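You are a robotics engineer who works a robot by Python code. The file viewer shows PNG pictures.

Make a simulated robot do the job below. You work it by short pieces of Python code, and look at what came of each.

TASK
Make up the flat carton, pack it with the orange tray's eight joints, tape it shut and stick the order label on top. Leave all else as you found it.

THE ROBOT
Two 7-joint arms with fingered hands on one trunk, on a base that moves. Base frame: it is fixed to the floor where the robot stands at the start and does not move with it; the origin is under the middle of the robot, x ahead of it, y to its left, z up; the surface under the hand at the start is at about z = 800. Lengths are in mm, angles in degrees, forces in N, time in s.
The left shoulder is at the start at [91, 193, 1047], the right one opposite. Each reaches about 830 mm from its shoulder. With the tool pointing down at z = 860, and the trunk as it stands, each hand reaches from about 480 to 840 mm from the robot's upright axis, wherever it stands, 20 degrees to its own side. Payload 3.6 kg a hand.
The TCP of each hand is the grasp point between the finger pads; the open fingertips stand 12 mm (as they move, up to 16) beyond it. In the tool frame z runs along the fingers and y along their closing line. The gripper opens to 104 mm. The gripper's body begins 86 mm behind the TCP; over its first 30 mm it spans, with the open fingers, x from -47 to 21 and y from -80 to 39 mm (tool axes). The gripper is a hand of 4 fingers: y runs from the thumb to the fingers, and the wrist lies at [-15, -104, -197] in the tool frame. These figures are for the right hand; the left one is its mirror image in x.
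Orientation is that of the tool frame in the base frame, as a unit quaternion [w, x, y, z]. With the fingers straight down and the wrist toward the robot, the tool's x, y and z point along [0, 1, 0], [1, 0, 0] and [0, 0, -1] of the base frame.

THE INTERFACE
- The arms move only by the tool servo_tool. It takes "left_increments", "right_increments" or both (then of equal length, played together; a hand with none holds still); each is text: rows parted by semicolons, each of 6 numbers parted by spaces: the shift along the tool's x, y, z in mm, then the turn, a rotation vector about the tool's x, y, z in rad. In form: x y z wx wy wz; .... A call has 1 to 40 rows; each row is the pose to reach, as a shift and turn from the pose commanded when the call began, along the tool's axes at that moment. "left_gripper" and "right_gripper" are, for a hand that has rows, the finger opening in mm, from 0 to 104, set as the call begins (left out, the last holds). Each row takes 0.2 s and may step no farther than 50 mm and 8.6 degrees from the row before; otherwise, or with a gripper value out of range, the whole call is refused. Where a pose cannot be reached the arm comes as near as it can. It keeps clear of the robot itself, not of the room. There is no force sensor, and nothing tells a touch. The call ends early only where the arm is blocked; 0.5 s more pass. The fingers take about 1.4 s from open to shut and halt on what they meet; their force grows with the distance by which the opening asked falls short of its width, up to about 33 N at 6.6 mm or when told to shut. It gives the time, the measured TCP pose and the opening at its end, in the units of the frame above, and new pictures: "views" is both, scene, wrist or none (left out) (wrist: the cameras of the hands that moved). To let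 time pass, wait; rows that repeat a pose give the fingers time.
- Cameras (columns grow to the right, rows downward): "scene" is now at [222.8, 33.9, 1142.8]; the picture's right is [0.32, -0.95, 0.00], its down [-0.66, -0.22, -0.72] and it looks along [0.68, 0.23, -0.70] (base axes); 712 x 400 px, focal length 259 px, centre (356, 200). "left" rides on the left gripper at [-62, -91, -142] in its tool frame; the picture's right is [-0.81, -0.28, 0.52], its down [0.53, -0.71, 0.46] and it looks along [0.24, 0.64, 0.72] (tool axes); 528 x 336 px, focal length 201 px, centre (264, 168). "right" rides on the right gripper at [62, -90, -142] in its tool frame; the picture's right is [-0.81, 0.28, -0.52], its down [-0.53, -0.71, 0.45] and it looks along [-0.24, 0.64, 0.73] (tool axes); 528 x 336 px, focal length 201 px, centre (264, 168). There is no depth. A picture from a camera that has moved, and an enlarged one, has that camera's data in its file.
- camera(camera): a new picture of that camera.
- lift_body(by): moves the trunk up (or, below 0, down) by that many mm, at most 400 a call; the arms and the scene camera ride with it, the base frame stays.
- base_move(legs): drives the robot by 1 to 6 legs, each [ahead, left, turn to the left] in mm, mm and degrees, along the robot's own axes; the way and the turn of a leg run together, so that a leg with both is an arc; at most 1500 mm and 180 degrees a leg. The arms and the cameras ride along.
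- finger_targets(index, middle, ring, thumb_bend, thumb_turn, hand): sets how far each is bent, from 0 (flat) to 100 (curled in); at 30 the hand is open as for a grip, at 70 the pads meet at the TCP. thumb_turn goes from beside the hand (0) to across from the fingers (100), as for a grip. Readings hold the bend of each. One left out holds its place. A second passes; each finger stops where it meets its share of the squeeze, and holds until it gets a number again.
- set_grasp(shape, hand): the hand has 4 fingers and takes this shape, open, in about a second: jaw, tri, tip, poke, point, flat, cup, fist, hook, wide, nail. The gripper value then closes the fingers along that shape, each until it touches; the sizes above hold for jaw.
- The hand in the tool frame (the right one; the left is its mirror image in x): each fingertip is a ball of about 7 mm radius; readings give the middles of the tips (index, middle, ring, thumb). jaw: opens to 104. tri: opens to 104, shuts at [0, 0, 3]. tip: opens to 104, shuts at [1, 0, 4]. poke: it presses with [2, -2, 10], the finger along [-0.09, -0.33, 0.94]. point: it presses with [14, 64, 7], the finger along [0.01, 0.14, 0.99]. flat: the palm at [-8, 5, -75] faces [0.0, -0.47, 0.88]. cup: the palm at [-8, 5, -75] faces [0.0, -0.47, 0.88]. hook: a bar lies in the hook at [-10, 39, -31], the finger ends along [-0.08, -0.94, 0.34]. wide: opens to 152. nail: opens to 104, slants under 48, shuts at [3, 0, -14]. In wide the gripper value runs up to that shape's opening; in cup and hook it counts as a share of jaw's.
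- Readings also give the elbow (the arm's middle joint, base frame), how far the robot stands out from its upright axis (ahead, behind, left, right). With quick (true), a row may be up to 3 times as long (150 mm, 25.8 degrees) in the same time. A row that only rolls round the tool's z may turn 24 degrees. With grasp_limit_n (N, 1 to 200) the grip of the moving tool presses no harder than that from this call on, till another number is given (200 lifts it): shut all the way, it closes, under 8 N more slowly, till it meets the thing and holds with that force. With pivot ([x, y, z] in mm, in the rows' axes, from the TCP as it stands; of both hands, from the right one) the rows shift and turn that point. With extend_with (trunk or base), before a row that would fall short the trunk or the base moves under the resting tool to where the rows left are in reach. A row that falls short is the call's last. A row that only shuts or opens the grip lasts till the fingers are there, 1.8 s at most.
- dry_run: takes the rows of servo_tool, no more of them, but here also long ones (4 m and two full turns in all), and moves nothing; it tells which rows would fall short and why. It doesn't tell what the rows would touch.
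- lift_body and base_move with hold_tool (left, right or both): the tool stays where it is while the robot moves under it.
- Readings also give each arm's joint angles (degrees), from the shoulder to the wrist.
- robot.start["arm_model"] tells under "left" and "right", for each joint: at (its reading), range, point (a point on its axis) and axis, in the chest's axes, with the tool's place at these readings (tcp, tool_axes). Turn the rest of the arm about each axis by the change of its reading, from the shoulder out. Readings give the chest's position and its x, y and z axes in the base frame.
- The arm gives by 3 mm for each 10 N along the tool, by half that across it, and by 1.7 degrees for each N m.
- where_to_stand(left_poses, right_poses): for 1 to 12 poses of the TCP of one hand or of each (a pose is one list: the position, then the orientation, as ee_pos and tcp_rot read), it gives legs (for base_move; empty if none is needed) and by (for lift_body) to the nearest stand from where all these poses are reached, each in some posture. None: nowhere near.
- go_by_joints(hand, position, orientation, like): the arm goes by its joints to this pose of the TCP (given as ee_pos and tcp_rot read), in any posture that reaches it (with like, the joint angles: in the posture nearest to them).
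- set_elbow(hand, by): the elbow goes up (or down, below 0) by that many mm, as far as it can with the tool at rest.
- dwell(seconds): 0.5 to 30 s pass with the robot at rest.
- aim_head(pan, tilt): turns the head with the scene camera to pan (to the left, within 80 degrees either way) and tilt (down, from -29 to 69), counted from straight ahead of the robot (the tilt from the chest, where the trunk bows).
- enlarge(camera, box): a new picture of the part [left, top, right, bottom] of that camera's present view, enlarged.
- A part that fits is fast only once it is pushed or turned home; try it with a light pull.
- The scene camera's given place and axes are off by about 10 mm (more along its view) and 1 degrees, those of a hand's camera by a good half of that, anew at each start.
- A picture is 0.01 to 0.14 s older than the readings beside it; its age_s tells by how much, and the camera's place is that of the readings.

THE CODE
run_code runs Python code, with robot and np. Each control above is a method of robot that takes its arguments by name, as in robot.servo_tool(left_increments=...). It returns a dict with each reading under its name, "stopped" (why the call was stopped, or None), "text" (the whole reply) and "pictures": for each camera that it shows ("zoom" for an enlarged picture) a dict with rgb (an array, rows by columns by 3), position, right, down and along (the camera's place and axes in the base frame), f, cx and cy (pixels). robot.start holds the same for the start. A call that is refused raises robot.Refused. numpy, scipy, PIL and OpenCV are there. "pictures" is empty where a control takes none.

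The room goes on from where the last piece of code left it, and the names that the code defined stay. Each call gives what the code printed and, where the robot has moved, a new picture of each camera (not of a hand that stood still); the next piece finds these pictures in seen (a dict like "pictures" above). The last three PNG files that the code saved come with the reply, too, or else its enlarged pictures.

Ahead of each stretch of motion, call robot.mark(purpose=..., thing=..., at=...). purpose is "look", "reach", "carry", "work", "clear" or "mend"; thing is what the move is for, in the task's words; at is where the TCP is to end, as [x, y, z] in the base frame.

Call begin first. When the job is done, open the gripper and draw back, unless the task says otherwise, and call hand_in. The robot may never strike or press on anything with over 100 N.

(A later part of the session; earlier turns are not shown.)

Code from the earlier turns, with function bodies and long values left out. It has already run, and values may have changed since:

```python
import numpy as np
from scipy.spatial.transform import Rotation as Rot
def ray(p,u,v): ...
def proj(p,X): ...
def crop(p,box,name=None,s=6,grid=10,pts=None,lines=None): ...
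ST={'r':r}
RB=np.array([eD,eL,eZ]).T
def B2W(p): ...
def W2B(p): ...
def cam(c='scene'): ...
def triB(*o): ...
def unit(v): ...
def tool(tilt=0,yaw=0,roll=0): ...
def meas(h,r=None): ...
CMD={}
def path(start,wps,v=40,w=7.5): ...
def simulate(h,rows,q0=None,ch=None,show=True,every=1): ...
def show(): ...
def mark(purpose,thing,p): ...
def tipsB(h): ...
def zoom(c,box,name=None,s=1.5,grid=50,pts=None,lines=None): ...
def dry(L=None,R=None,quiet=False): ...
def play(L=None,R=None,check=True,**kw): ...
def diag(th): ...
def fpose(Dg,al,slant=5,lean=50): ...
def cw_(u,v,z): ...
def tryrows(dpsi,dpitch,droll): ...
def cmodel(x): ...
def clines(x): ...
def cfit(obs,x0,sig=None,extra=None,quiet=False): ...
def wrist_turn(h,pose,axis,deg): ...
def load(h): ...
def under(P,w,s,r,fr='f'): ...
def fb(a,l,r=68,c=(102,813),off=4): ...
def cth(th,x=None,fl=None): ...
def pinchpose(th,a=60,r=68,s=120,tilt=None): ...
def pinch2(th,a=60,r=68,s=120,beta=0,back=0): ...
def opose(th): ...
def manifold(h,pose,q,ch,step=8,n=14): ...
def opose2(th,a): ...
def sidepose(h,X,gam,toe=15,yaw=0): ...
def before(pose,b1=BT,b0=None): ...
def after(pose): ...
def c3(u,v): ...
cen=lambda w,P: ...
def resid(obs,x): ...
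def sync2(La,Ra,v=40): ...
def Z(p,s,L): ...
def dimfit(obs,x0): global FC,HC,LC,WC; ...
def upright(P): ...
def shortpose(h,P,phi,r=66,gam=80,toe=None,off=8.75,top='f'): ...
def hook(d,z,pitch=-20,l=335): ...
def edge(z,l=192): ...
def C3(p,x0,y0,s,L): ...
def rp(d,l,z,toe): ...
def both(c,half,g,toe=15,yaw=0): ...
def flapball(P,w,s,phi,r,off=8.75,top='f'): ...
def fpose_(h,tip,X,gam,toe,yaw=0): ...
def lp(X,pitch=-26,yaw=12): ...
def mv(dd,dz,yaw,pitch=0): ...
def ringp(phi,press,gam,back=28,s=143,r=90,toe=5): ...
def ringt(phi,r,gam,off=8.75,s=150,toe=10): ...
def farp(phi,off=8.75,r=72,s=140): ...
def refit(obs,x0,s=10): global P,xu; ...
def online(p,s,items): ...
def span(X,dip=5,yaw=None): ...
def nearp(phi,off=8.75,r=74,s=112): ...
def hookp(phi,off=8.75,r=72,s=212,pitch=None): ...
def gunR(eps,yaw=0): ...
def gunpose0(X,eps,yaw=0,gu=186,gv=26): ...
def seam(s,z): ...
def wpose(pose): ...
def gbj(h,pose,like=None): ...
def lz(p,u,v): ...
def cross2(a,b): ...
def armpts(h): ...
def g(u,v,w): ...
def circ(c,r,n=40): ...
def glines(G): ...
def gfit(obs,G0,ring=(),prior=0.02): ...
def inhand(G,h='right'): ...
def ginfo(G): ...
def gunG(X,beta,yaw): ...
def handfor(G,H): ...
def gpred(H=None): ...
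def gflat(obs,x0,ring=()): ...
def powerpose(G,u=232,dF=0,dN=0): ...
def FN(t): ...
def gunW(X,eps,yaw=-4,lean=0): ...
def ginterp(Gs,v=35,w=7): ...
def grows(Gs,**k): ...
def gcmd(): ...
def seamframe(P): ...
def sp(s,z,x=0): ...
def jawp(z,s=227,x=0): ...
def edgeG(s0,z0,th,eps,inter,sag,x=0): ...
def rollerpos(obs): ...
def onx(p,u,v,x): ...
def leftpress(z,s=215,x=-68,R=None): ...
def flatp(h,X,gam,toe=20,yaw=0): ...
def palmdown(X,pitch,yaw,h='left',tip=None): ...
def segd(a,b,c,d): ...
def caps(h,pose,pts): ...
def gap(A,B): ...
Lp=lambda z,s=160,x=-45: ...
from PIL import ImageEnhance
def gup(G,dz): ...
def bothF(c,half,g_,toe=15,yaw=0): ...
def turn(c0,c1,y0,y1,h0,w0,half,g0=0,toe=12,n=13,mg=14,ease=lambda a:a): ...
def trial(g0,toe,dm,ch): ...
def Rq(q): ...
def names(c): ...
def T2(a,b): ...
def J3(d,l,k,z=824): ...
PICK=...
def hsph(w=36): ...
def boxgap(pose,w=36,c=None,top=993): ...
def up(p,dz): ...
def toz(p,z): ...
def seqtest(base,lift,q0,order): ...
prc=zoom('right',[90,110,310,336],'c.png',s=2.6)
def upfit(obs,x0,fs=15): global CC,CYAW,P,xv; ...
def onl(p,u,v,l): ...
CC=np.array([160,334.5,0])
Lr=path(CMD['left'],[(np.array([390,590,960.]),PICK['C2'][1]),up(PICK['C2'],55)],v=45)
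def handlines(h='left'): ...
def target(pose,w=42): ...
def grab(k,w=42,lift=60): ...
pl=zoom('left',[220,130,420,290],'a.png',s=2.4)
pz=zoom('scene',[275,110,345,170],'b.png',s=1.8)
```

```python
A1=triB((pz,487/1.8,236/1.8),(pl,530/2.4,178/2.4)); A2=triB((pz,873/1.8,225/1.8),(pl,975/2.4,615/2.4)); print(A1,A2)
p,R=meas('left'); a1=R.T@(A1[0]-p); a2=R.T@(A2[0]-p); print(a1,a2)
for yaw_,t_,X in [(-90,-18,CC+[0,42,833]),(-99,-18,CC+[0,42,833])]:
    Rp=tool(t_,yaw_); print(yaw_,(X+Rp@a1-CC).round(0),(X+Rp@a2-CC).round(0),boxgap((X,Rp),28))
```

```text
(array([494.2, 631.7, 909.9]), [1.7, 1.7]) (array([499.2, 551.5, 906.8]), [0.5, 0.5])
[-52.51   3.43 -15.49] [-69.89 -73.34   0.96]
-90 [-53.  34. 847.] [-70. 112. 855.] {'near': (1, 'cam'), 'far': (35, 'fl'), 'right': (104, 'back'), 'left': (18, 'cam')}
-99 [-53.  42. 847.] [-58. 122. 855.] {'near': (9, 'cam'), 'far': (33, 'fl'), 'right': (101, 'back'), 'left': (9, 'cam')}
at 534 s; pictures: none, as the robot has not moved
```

```python
def yawpath(a,b,wps,ya,yb,ta,tb,v=45):
    "through the points wps, with yaw and tilt spread evenly over the way"
    pts=[np.array(a,float)]+[np.array(w,float) for w in wps]+[np.array(b,float)]
    for _ in range(2): pts=[pts[0]]+[q for u,w in zip(pts,pts[1:]) for q in (0.8*u+0.2*w,0.2*u+0.8*w)][1:-1]+[pts[-1]]
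    pts=np.array(pts); s=np.r_[0,np.cumsum(np.linalg.norm(np.diff(pts,axis=0),axis=1))]
    n=int(np.ceil(max(s[-1]/v,np.hypot(yb-ya,tb-ta)/8.2)))
    return [(np.array([np.interp(s[-1]*f,s,pts[:,k]) for k in range(3)]),tool(ta+(tb-ta)*f,ya+(yb-ya)*f)) for f in np.arange(1,n+1)/n]
X=CC+[-6,38,833]; Rp=tool(-17,-101); print(boxgap((X,Rp),28))
Lr=yawpath(CMD['left'][0],np.r_[X[:2],1040],[(370,625,975),(215,520,1050)],81,-101,-10,-17)
Lr+=path(Lr[-1],[(X+[0,0,20],Rp,45)])
o=simulate('left',Lr,every=4)
mark('carry','joint',X)
play(Lr,None); show(); print(load('left'))
pl=cam('left'); crop(pl,(0,0,528,336),'a.png',2.4,50,lines=clines(xv)); pz=zoom('scene',[340,60,620,330],'b.png',s=1.8,lines=clines(xv))
```

```text
{'near': (5, 'cam'), 'far': (38, 'fl'), 'right': (98, 'back'), 'left': (9, 'cam')}
0 [429. 632. 910.] err 0 0 q [ 134.   38. -108.   58.   79.  -97.  115.] elb [ 163.  745. 1137.] wr [ 395.  572. 1123.]
4 [373. 621. 966.] err 0 0 q [ 144.   52. -106.   86.   77.  -95.   97.] elb [ 137.  818. 1165.] wr [ 316.  591. 1181.]
8 [ 312.  586. 1003.] err 0 0 q [ 149.   57. -102.  101.   82.  -92.   76.] elb [ 121.  845. 1175.] wr [ 252.  591. 1219.]
12 [ 251.  542. 1032.] err 0 0 q [150.  56. -96. 108.  91. -88.  54.] elb [ 119.  845. 1184.] wr [ 207.  576. 1248.]
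16 [ 202.  483. 1046.] err 0 0 q [149.  49. -91. 107. 100. -83.  31.] elb [ 133.  807. 1193.] wr [ 184.  531. 1264.]
20 [ 169.  409. 1043.] err 0 0 q [144.  36. -87.  98. 107. -81.   5.] elb [ 152.  735. 1193.] wr [ 180.  455. 1261.]
24 [154. 372. 965.] err 0 0 q [135.  30. -90.  98. 104. -75.  -8.] elb [ 164.  699. 1155.] wr [ 177.  411. 1184.]
27 [154. 372. 853.] err 0 0 q [125.  30. -97. 100.  93. -64.  -7.] elb [ 169.  699. 1101.] wr [ 177.  411. 1072.]
left hand would fall short: row 23, 24, 25, 26, 27, 28 (row 23: joint 1, 7 at its end (1 is at the shoulder); short by 9.0 mm and 160.0 degrees; another posture of the arm reaches the last pose; with extend_with the robot looks for a place from which the rows are in reach)
Traceback (most recent call last):
  File "code318", line 13, in <module>
    play(Lr,None); show(); print(load('left'))
    ~~~~^^^^^^^^^
  File "code61", line 15, in play
    if check and not dry(L,R,True): raise Exception('dry run failed; nothing moved')
                                    ^^^^^^^^^^^^^^^^^^^^^^^^^^^^^^^^^^^^^^^^^^^^^^^^
Exception: dry run failed; nothing moved
at 534 s; pictures: scene
```

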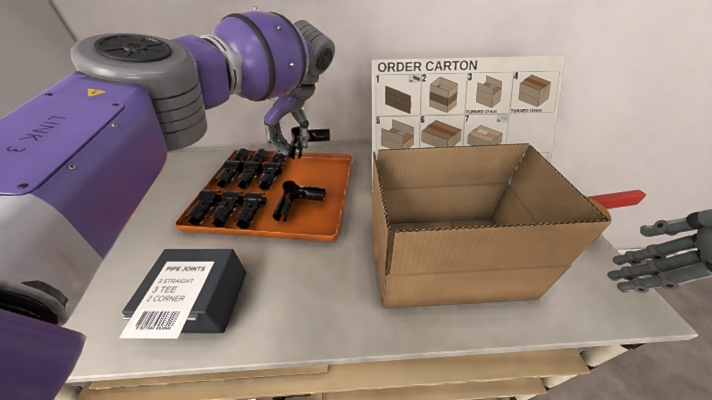

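```python
def rowtxt(c,rows):
    out=[]; prev=np.zeros(3)
    for p,R in rows:
        d=c[1].T@(np.array(p)-c[0]); rv=Rot.from_matrix(c[1].T@R).as_rotvec(); n=np.linalg.norm(rv)
        if n>1e-6:
            alt=rv*(1-2*np.pi/n)
            if np.linalg.norm(alt-prev)<np.linalg.norm(rv-prev): rv=alt
        prev=rv; out.append('%.2f %.2f %.2f %.5f %.5f %.5f'%(*d,*rv))
    return '; '.join(out)
print(dry(Lr,None))
```

```text
every row is in reach
True
at 534 s; pictures: scene
```

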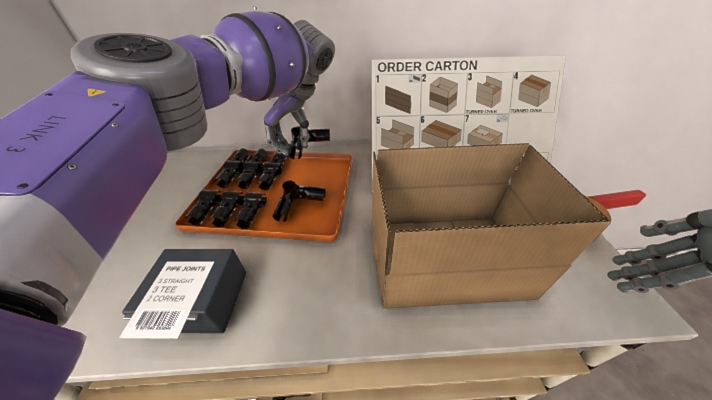

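```python
n0=len(Lr)-5
mark('carry','joint',X)
play(Lr[:n0],None); show(); print(load('left'))
pl=cam('left'); crop(pl,(0,0,528,336),'a.png',2.4,50,lines=clines(xv)); pz=zoom('scene',[340,30,620,250],'b.png',s=1.8,lines=clines(xv))
```

```text
left [ 153.76  371.76 1039.  ] off [-0.24 -0.74 -1.  ] 0.4 deg w 22.4 q [141.  28. -84.  91. 110. -84.  -9.] elb [ 157.  688. 1181.]
right [ 84.09 167.91 978.1 ] off [1.18 0.22 0.23] 0.2 deg w 0.0 q [ 77.  52. -17. 101.  99. -98. 129.] elb [-267.   63.  967.]
base [-297.8   557.06  -25.09] lift 49.0 t 539.6
[-0.23 -0.05 -0.1 ]
at 540 s; pictures: scene, left, a.png, b.png
```

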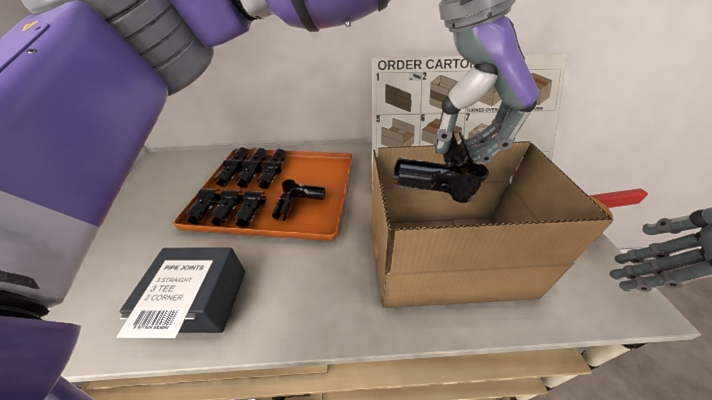

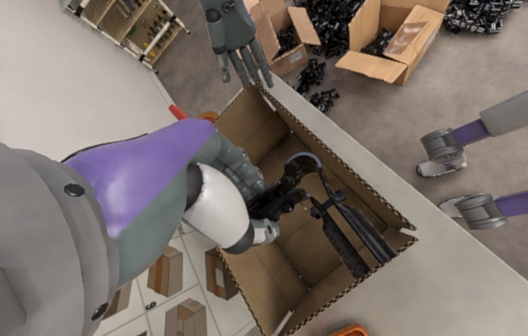

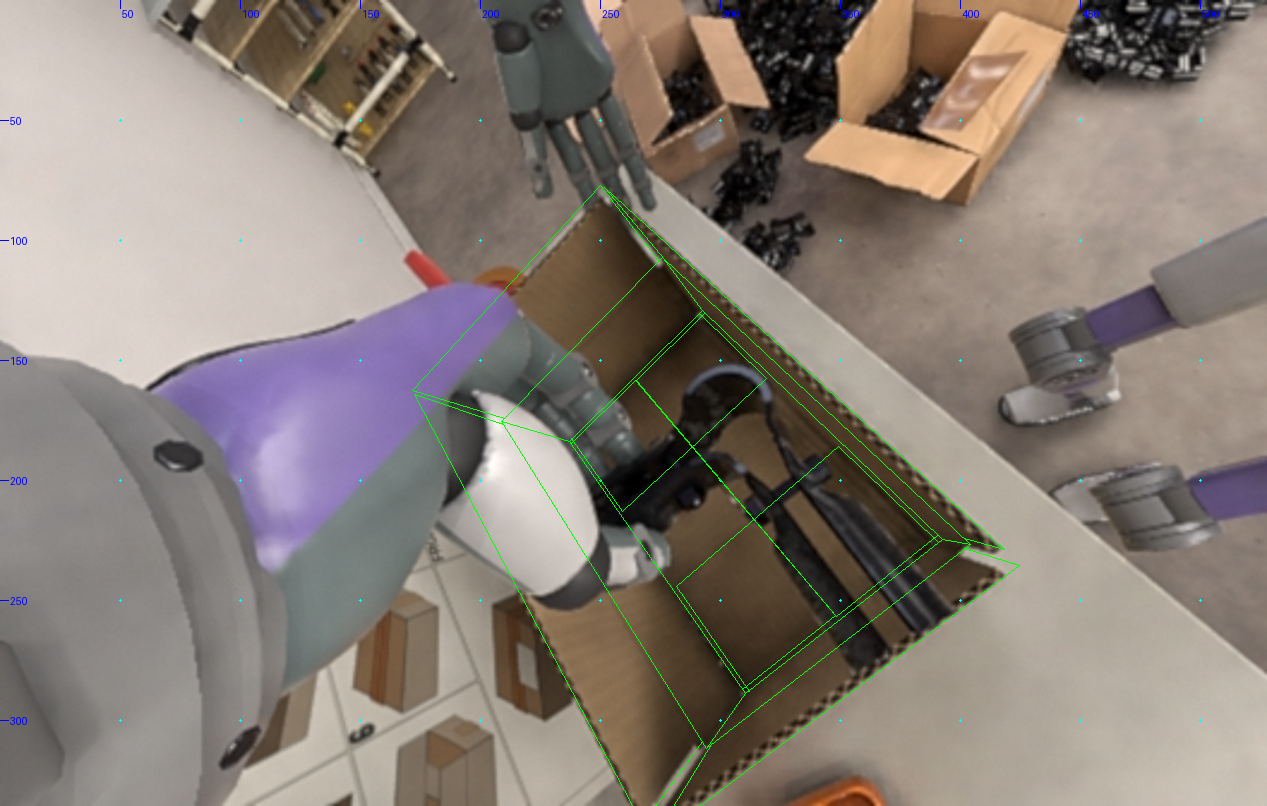

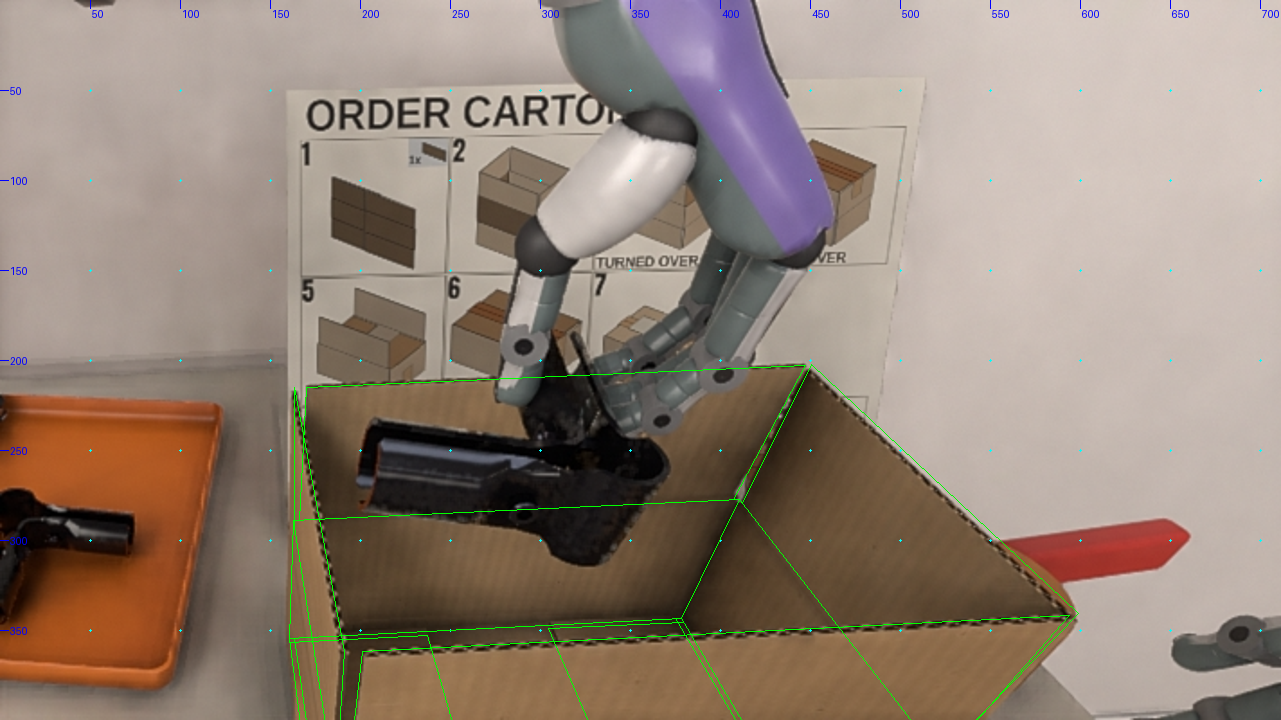

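```python
for a,b in [((380,441),(925,633)),((625,462),(728,402)),((373,421),(888,648))]:
    Xx,e=triB((pz,a[0]/1.8,a[1]/1.8),(pl,b[0]/2.4,b[1]/2.4)); print(Xx-CC,e)
```

```text
[ -51.9  121.  1058. ] [0.2, 0.2]
[ -56.3   38.9 1047.6] [1.0, 1.0]
[ -42.2  120.2 1058.7] [1.4, 1.4]
at 540 s; pictures: none, as the robot has not moved
```

```python
X=CC+[-5,36,836]
play(path(CMD['left'],[(X+[0,0,22],Rp,42),(X,Rp,11)]),None); print((meas('left')[0]-X).round(1),load('left'))
pl=cam('left'); crop(pl,(0,0,528,336),'a.png',2.4,50,lines=clines(xv))
mark('clear','joint',X+[0,0,200])
play([(X,Rp)],None,gl=44,check=False); show()
pl=cam('left'); crop(pl,(0,0,528,336),'b.png',2.4,50,lines=clines(xv))
```

```text
[ 0.3 -0.5  0.4] [-0.17 -0.07  0.04]
left [155.32 370.09 836.5 ] off [ 0.32 -0.41  0.5 ] 0.2 deg w 42.8 q [123.  30. -96.  99.  92. -64.  -7.] elb [ 170.  695. 1086.]
right [ 83.94 167.75 977.9 ] off [1.03 0.06 0.03] 0.2 deg w 0.0 q [ 77.  52. -17. 101.  99. -98. 129.] elb [-267.   64.  966.]
base [-297.8   557.06  -25.09] lift 49.0 t 542.9
at 543 s; pictures: scene, left, a.png, b.png
```

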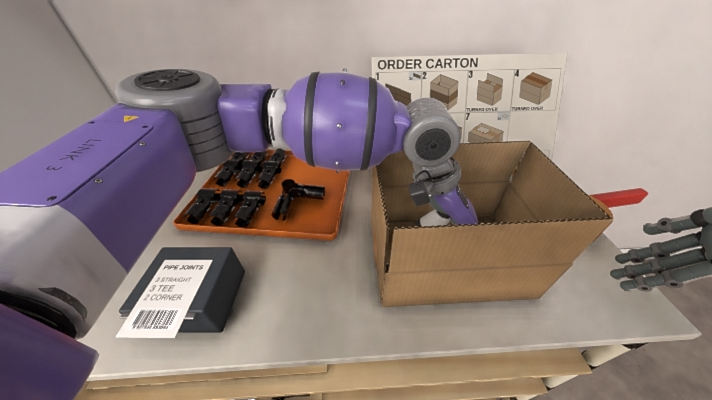

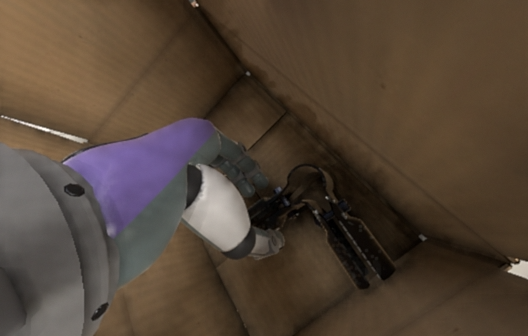

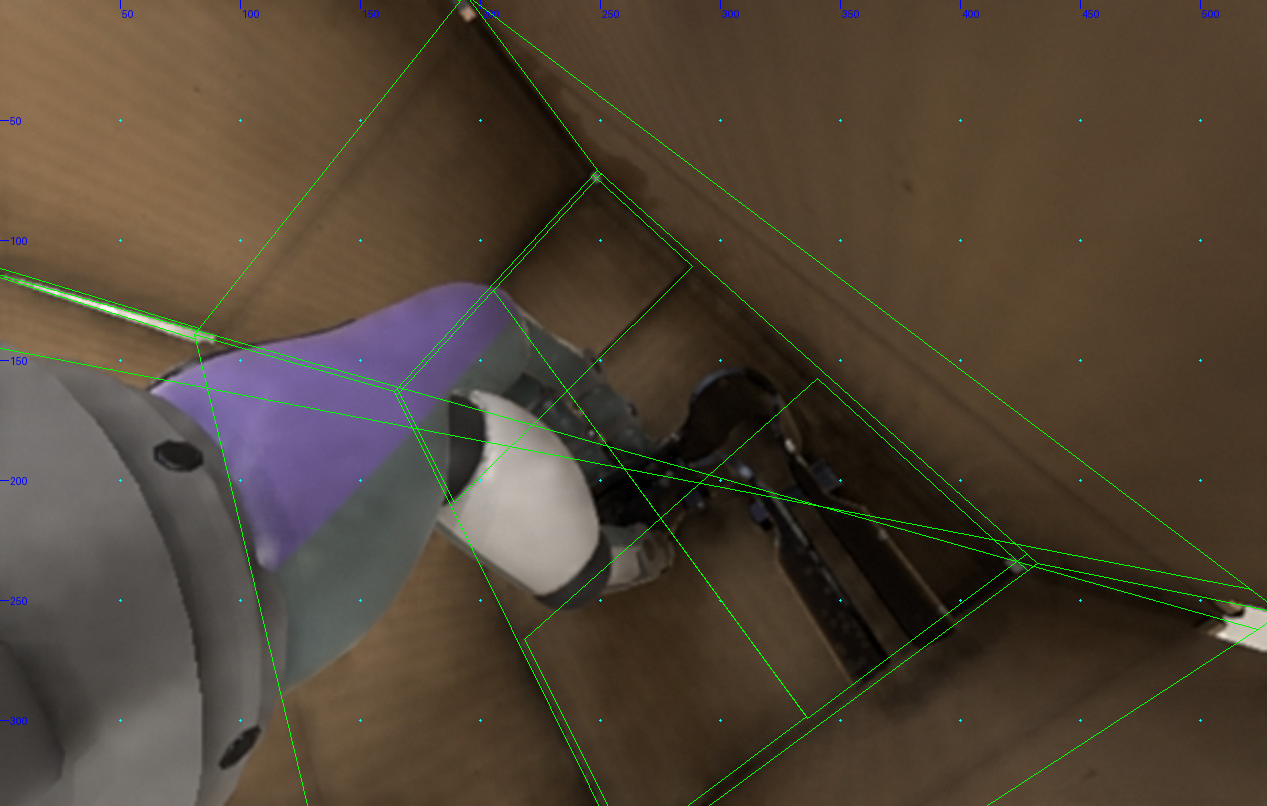

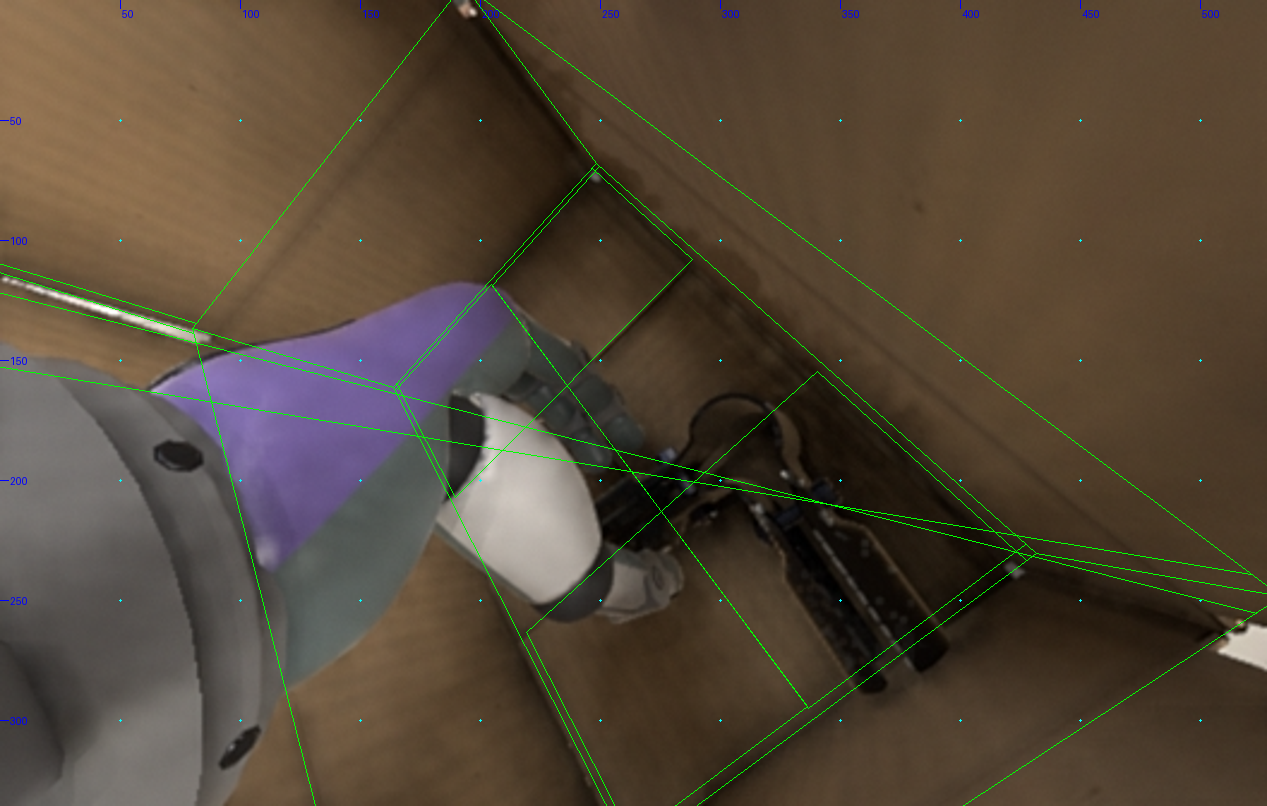

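```python
PICK['C1']=(J3(355.6,648.5,-63,823),tool(-5,-99))
def outto(k,ya,ta,yb,tb,via=((205,500,1040),),h=50):
    p,R=CMD['left']; Lr=path(CMD['left'],[(p+[0,0,15],R,15),(np.r_[p[:2],1000],R,48)])
    tgt=PICK[k][0]+[0,0,h]
    return Lr+yawpath(Lr[-1][0],tgt,[np.r_[p[:2],1045]]+list(via)+[tgt+[-12,-15,70]],ya,yb,ta,tb,46)
Lr=outto('C1',-101,-17,-99,-5,via=[(215,545,1045)])
print([r[0].round(0) for r in Lr])
mark('reach','joint',PICK['C1'][0])
play(Lr,None); show()
def look(k,w=30):
    T_=target(PICK[k],w); c=np.mean([proj(cam('left'),x) for x in T_],0)
    pl=zoom('left',[int(c[0])-110,int(c[1])-80,int(c[0])+110,min(336,int(c[1])+80)],'a.png',s=2.2,pts=T_)
    c=np.mean([proj(cam('scene'),x) for x in T_],0)
    pz=zoom('scene',[int(c[0])-70,int(c[1])-60,int(c[0])+70,int(c[1])+35],'b.png',s=1.6,pts=T_)
    return pl,pz
pl,pz=look('C1')
```

```text
[array([155., 370., 851.]), array([155., 370., 888.]), array([155., 370., 926.]), array([155., 370., 963.]), array([ 155.,  370., 1000.]), array([ 159.,  381., 1039.]), array([ 173.,  422., 1045.]), array([ 187.,  463., 1045.]), array([ 202.,  504., 1043.]), array([ 218.,  543., 1033.]), array([ 237.,  577., 1012.]), array([255., 605., 983.]), array([273., 631., 953.]), array([286., 649., 915.]), array([293., 658., 873.])]
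left [297.72 657.1  871.1 ] off [ 4.34 -1.26 -1.9 ] 0.2 deg w 43.2 q [117.  72. -85.  88. 116. -73. -62.] elb [  90.  907. 1082.]
right [ 83.94 167.75 978.1 ] off [1.03 0.06 0.23] 0.2 deg w 0.0 q [ 77.  52. -17. 101.  98. -98. 128.] elb [-267.   64.  968.]
base [-297.8   557.06  -25.09] lift 49.0 t 546.4
at 546 s; pictures: scene, left, a.png, b.png
```

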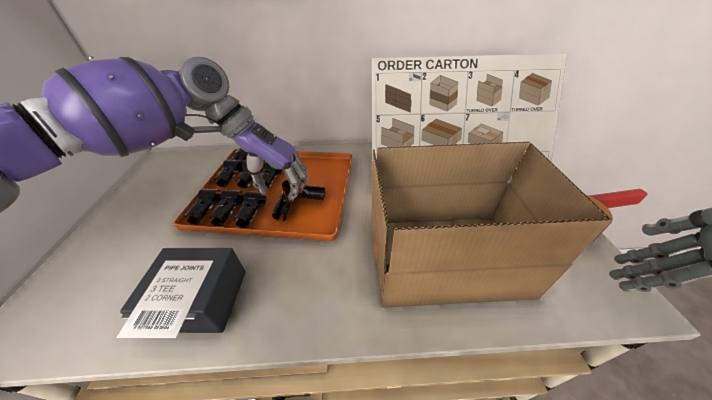

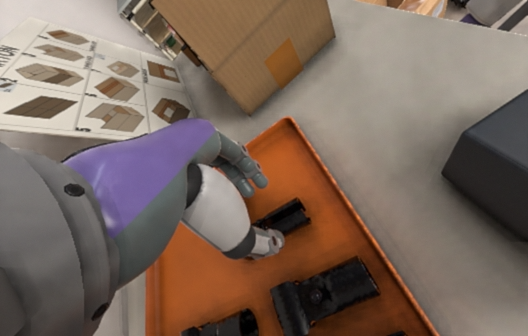

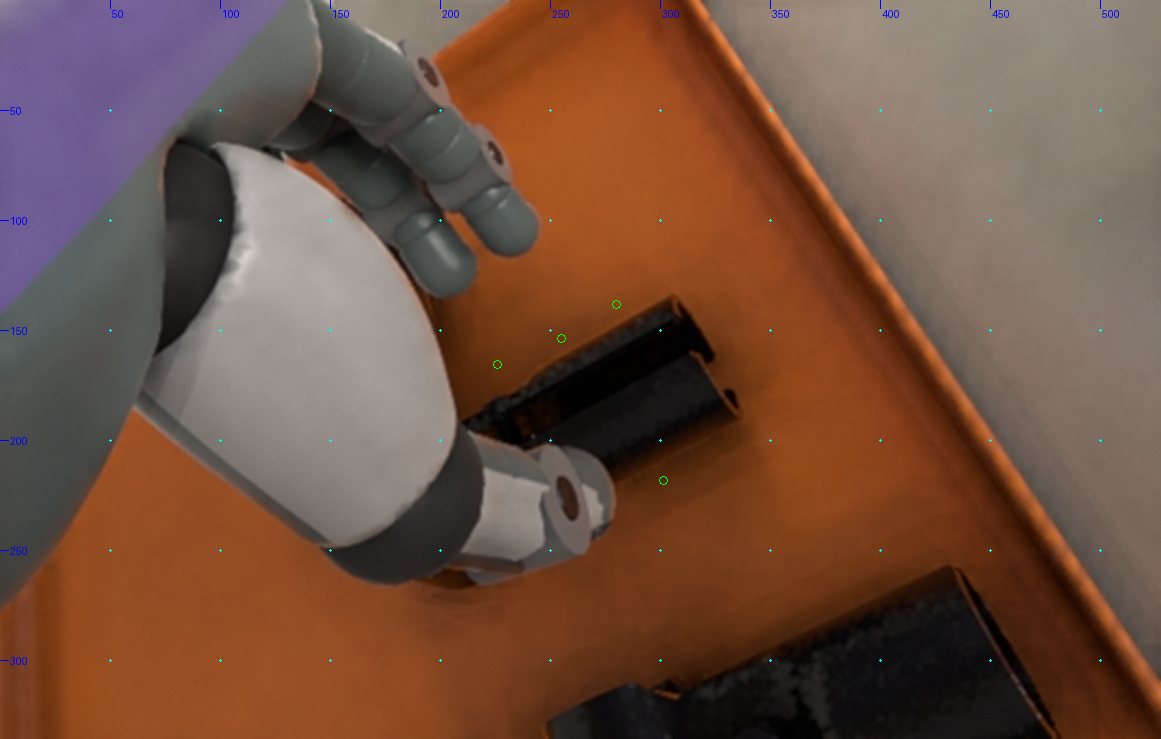

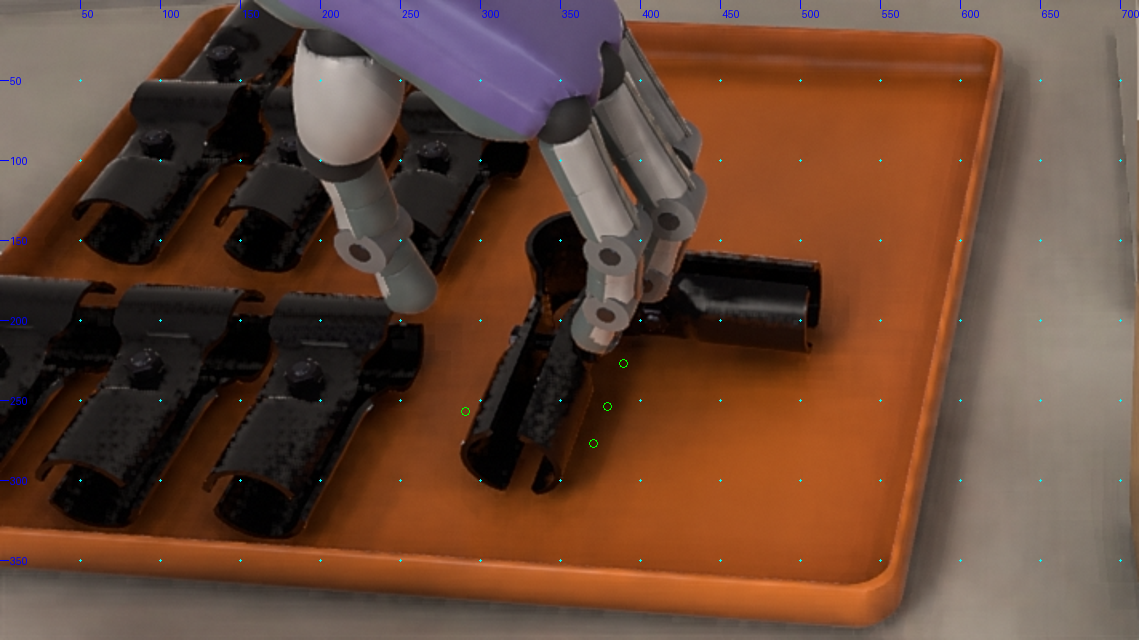

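```python
grab('C1',44)
def carry(k,X,ya,ta,yb,tb,via=((215,545,1050),),zt=1040):
    pk=PICK[k]; Lr=path(CMD['left'],[up(pk,14)+(14,),up(pk,45)])
    Lr+=yawpath(Lr[-1][0],np.r_[X[:2],zt],[pk[0]+[-12,-15,130]]+list(via),ya,yb,ta,tb,46)
    mark('carry','joint',X); play(Lr,None); show(); print(load('left'))
    pl=cam('left'); crop(pl,(180,40,480,336),'a.png',3,20,lines=clines(xv)); pz=zoom('scene',[400,60,600,220],'b.png',s=1.6)
    return pl,pz
X=CC+[1,-35,832]; Rp=tool(-5,-92); print(boxgap((X,Rp),44))
pl,pz=carry('C1',X,-99,-5,-92,-5)
```

```text
width 20.7 [[-3.8, 18.5, 3.7], [10.9, 19.2, 4.0], [27.0, 18.8, -0.5], [-1.1, -20.4, 2.7]] off [ 0.8 -0.6 -0.3]
{'near': (5, 'cam'), 'far': (30, 'wrist'), 'right': (28, 'pip'), 'left': (37, 'wrist')}
left [ 161.03  300.51 1039.7 ] off [ 0.03  1.01 -0.3 ] 0.3 deg w 19.5 q [138.  24. -84.  88. 104. -71.  -0.] elb [ 160.  668. 1172.]
right [ 84.21 168.17 978.  ] off [1.3  0.48 0.13] 0.1 deg w 0.0 q [ 76.  52. -17. 101.  98. -98. 128.] elb [-266.   67.  971.]
base [-297.8   557.06  -25.08] lift 49.0 t 551.8
[-0.07  0.07  0.13]
at 552 s; pictures: scene, left, a.png, b.png
```

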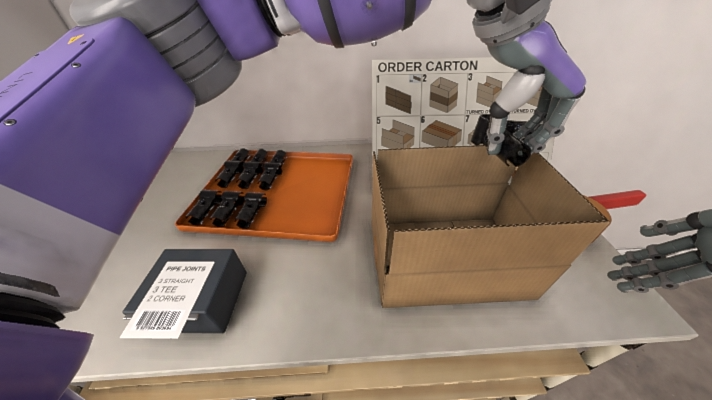

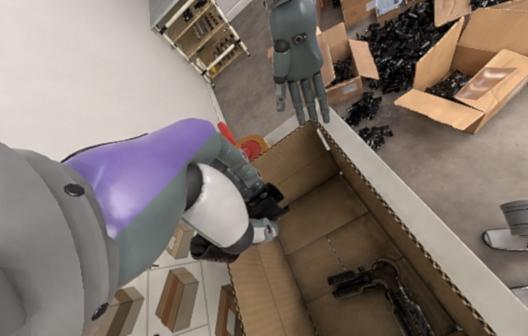

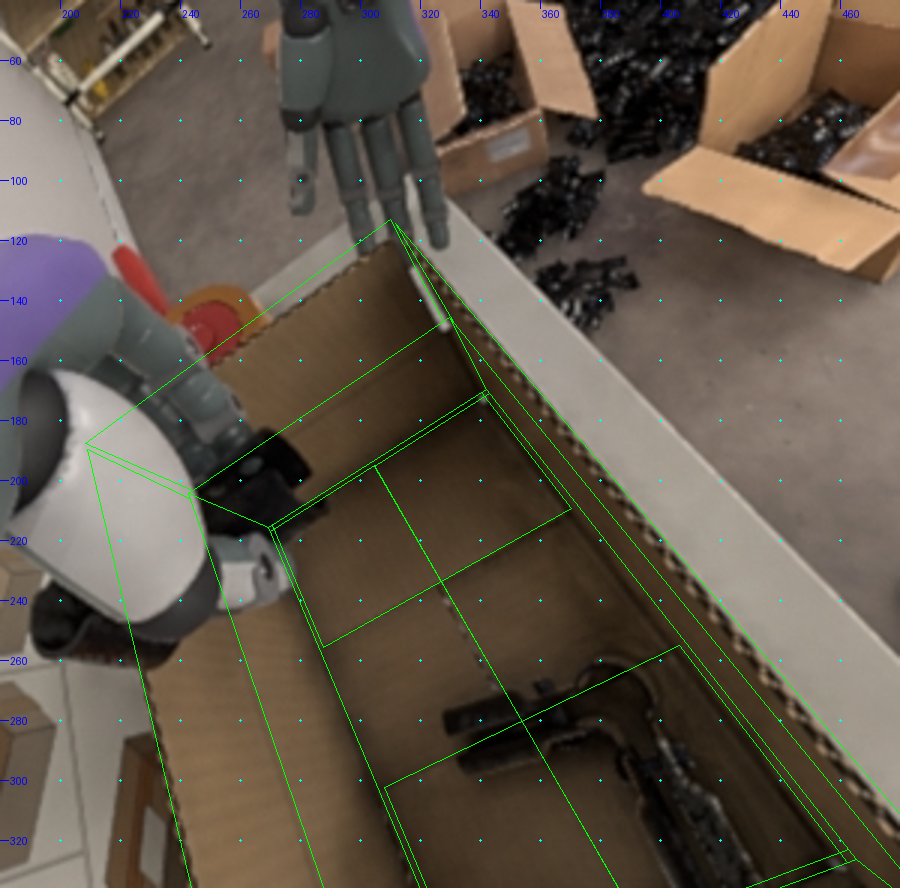

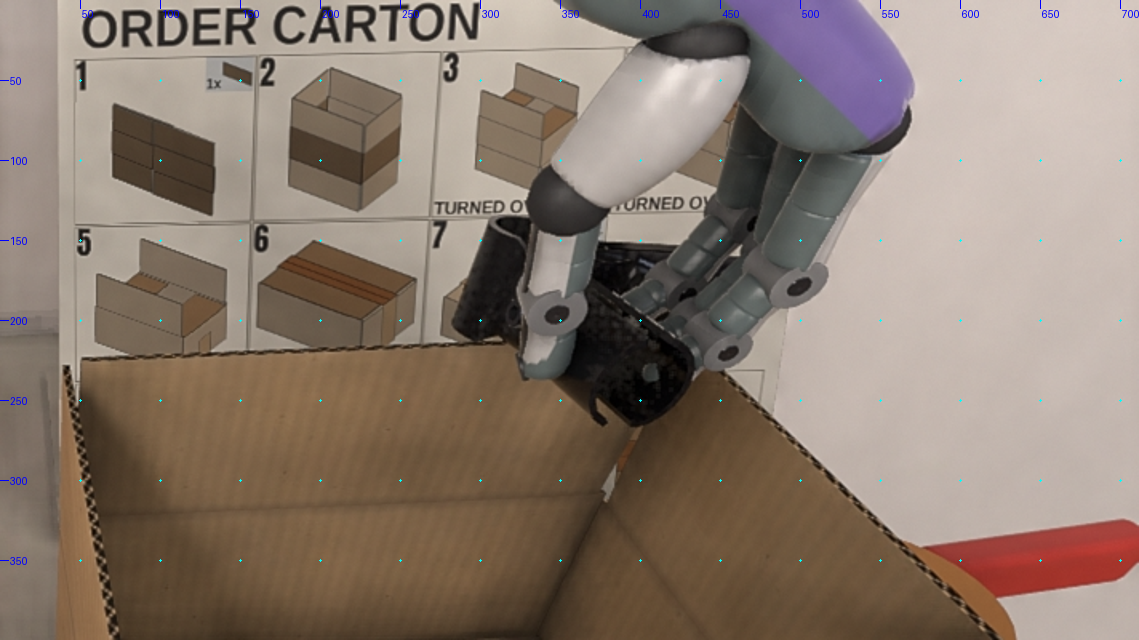

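```python
pl=zoom('left',[165,140,305,275],None); im=crop(pl,(0,0,528,336),None,2.4,50); ImageEnhance.Brightness(im).enhance(1.8).save('a.png')
pz=zoom('scene',[465,100,555,175],None); im=crop(pz,(0,0,712,400),None,1.8,50); ImageEnhance.Brightness(im).enhance(1.8).save('b.png')
pr=cam('right'); c=proj(pr,B2W(meas('left')[0])); print(c)
pr=zoom('right',[max(0,int(c[0])-70),int(c[1])-60,max(0,int(c[0])-70)+140,min(336,int(c[1])+60)],None); im=crop(pr,(0,0,528,336),None,2.2,50); ImageEnhance.Brightness(im).enhance(1.5).save('c.png')
```

```text
[163.4  315.74]
at 552 s; pictures: a.png, b.png, c.png
```

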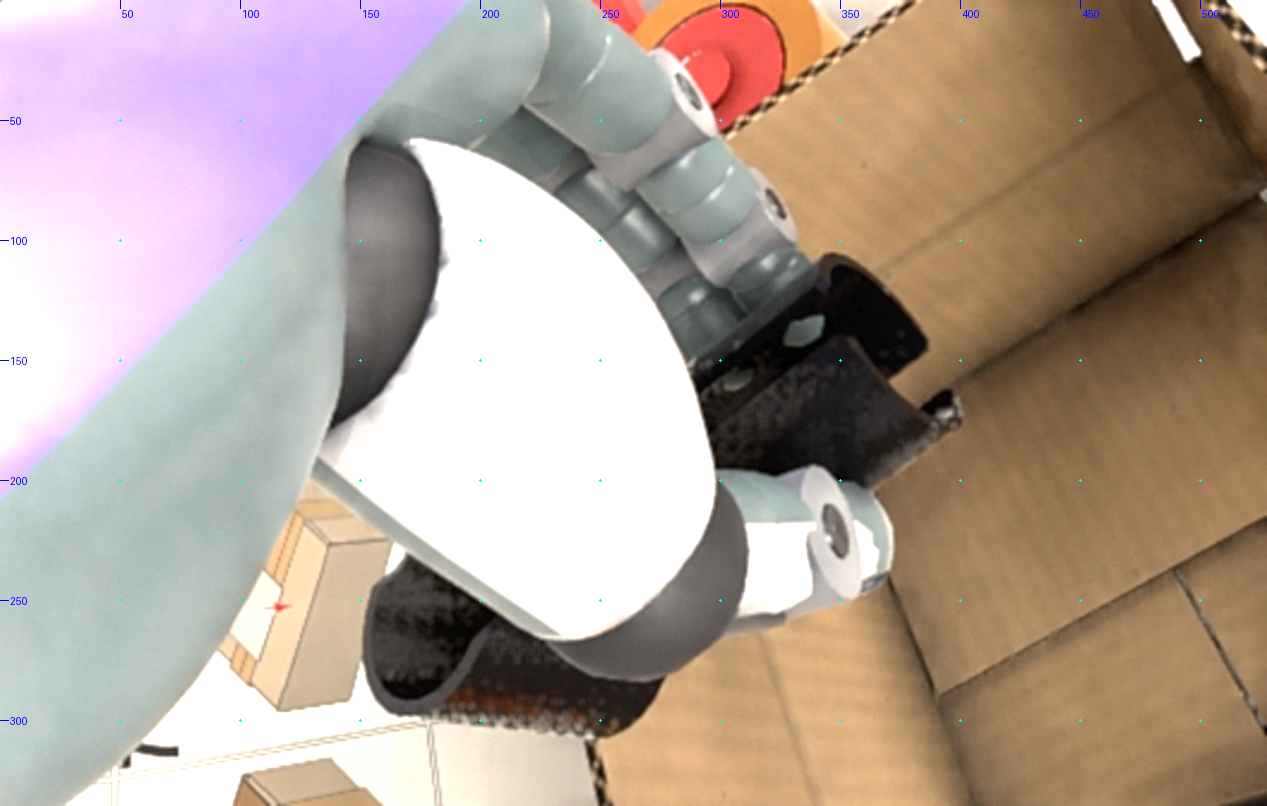

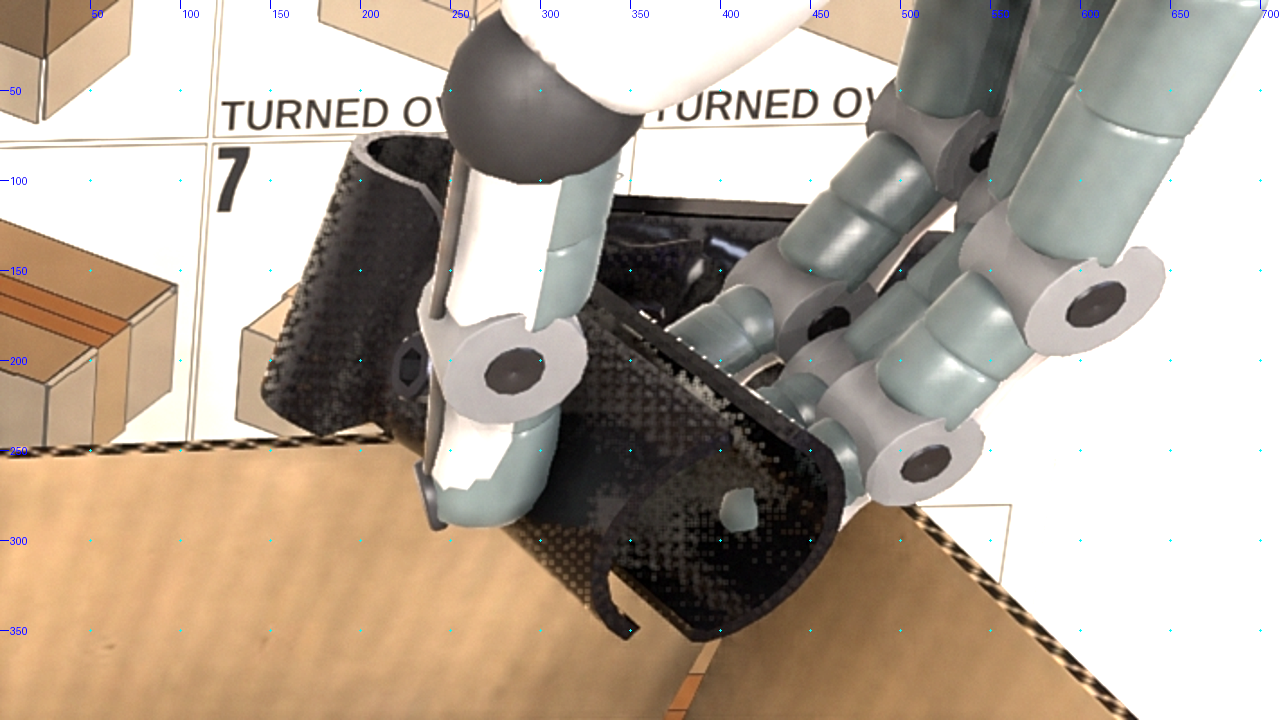

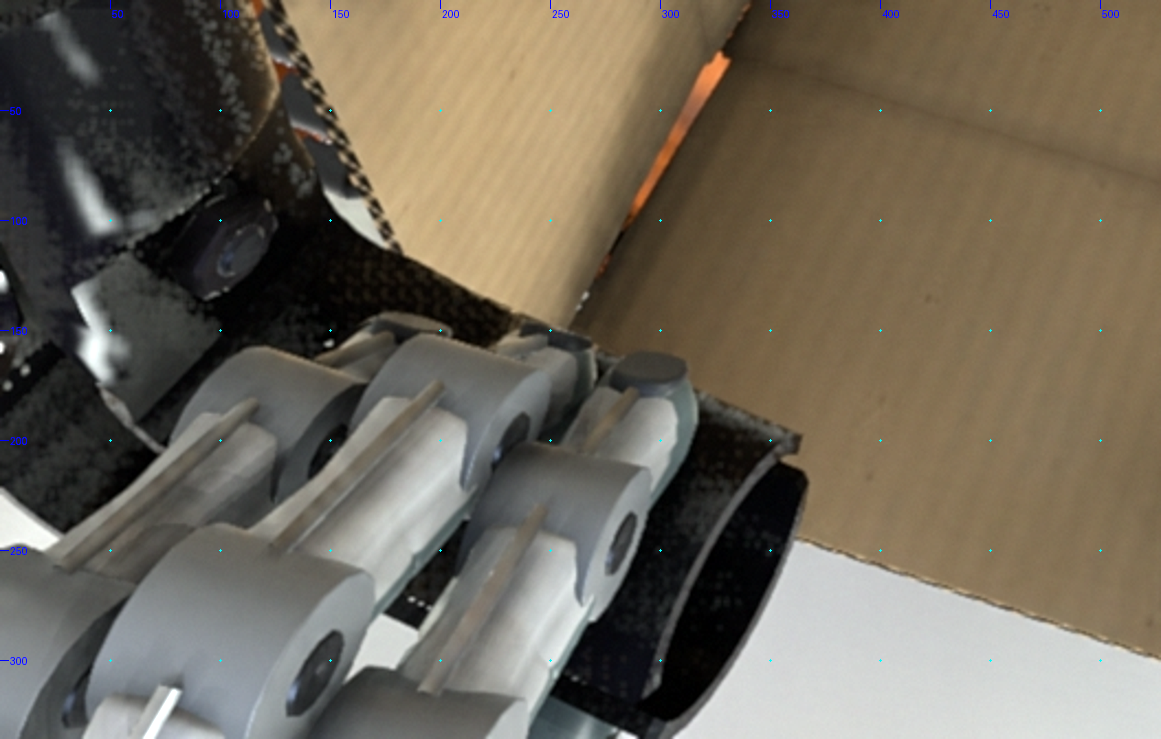

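```python
p,R=meas('left')
for a,b in [((425,160),(420,635)),((722,535),(885,352))]:
    Xx,e=triB((pz,a[0]/1.8,a[1]/1.8),(pl,b[0]/2.4,b[1]/2.4)); print(Xx-p,e)
pr=cam('right'); crop(pr,(40,180,260,336),'c.png',5,20)
```

```text
[61.17  8.19 17.3 ] [0.1, 0.1]
[-17.63   1.19   2.1 ] [2.5, 2.5]
at 552 s; pictures: c.png
```

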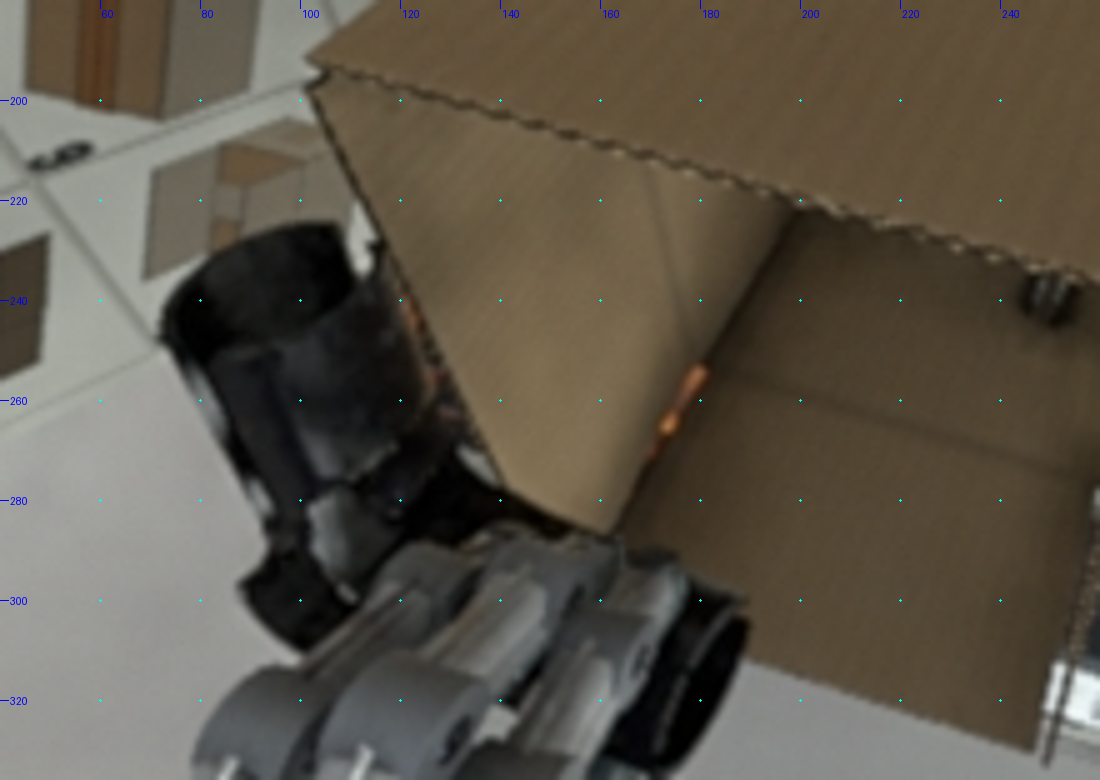

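```python
ring=p+[61.2,8.2,-3]; o_,d_=ray(pr,92,235); o_=W2B(o_); d_=unit(RB.T@d_)
ts=np.arange(50,250); dd=np.linalg.norm(o_+ts[:,None]*d_-ring,axis=1); i=np.argmax(dd<85); E=o_+ts[i]*d_; print('arm2 end rel TCP',(E-p).round(0))
X=CC+[0,-37,833]; Rp=tool(-5,-96); e2=Rp@R.T@(E-p)+X-CC; print(e2.round(0),boxgap((X,Rp),44))
assert e2[1]>-123 and e2[0]<71
def put(X,Rp,w=44,name='b.png'):
    mark('carry','joint',X)
    play(path(CMD['left'],[(np.r_[X[:2],1015],Rp,30),(X+[0,0,20],Rp,45),(X,Rp,10)]),None); print('off',(meas('left')[0]-X).round(1),load('left'))
    mark('clear','joint',X+[0,0,200])
    play([(X,Rp)],None,gl=w,check=False)
    pl=cam('left'); im=crop(pl,(130,60,470,336),None,3.4,20); ImageEnhance.Brightness(im).enhance(1.7).save(name); return pl
pl=put(X,Rp)
```

```text
arm2 end rel TCP [ -58. -220.   42.]
[ -74. -252.  875.] {'near': (10, 'cam'), 'far': (26, 'wrist'), 'right': (24, 'pip'), 'left': (40, 'wrist')}
Traceback (most recent call last):
  File "code327", line 4, in <module>
    assert e2[1]>-123 and e2[0]<71
           ^^^^^^^^^^^^^^^^^^^^^^^
AssertionError
at 552 s; pictures: none, as the robot has not moved
```

```python
for uv in [(92,235),(90,234)]:
    o_,d_=ray(pr,*uv); o_=W2B(o_); d_=unit(RB.T@d_); dd=np.linalg.norm(o_+ts[:,None]*d_-ring,axis=1); print(o_-p,dd.min(),[(t,(o_+t*d_-p).round(0),round(x)) for t,x in zip(ts[::15],dd[::15])][5:])
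ts=np.arange(50,300)
a=ray(pr,73,246)[1]; b=ray(pr,108,225)[1]; print('range from 32 mm size',32/np.arccos(unit(a)@unit(b)))
```

```text
[ -89.63 -255.01   57.89] 90.30444858349755 [(np.int64(125), array([ -10., -167.,   19.]), 190), (np.int64(140), array([  -0., -157.,   14.]), 177), (np.int64(155), array([   9., -146.,    9.]), 163), (np.int64(170), array([  19., -136.,    5.]), 150), (np.int64(185), array([  29., -125.,    0.]), 137), (np.int64(200), array([  38., -115.,   -5.]), 125), (np.int64(215), array([  48., -104.,   -9.]), 113), (np.int64(230), array([ 57., -93., -14.]), 102), (np.int64(245), array([ 67., -83., -19.]), 93)]
[ -89.63 -255.01   57.89] 91.55082943745947 [(np.int64(125), array([  -9., -168.,   19.]), 191), (np.int64(140), array([   1., -157.,   14.]), 177), (np.int64(155), array([  10., -147.,   10.]), 164), (np.int64(170), array([  20., -136.,    5.]), 151), (np.int64(185), array([  30., -126.,    0.]), 138), (np.int64(200), array([  39., -115.,   -4.]), 126), (np.int64(215), array([  49., -105.,   -9.]), 114), (np.int64(230), array([ 59., -95., -14.]), 103), (np.int64(245), array([ 68., -84., -19.]), 94)]
range from 32 mm size 288.77961242735233
at 552 s; pictures: none, as the robot has not moved
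```

```python
def put(X,Rp,w=44,name='b.png'):
    mark('carry','joint',X)
    play(path(CMD['left'],[(np.r_[X[:2],1022],Rp,30),(X+[0,0,20],Rp,45),(X,Rp,10)]),None); print('off',(meas('left')[0]-X).round(1),load('left'))
    mark('clear','joint',X+[0,0,200])
    play([(X,Rp)],None,gl=w,check=False)
    pl=cam('left'); im=crop(pl,(130,60,470,336),None,3.4,20); ImageEnhance.Brightness(im).enhance(1.7).save(name); return pl
X=CC+[-1,-38,835]; Rp=tool(3,-97); print(boxgap((X,Rp),44),(Rp@R.T@[72,-76,-22]+X-CC).round(0))
pl=put(X,Rp)
```

```text
{'near': (12, 'cam'), 'far': (17, 'wrist'), 'right': (28, 'pip'), 'left': (12, 'wrist')} [  64. -123.  823.]
off [-0.8  0.1  2.5] [-0.16 -0.09  0.06]
at 555 s; pictures: scene, left, b.png
```

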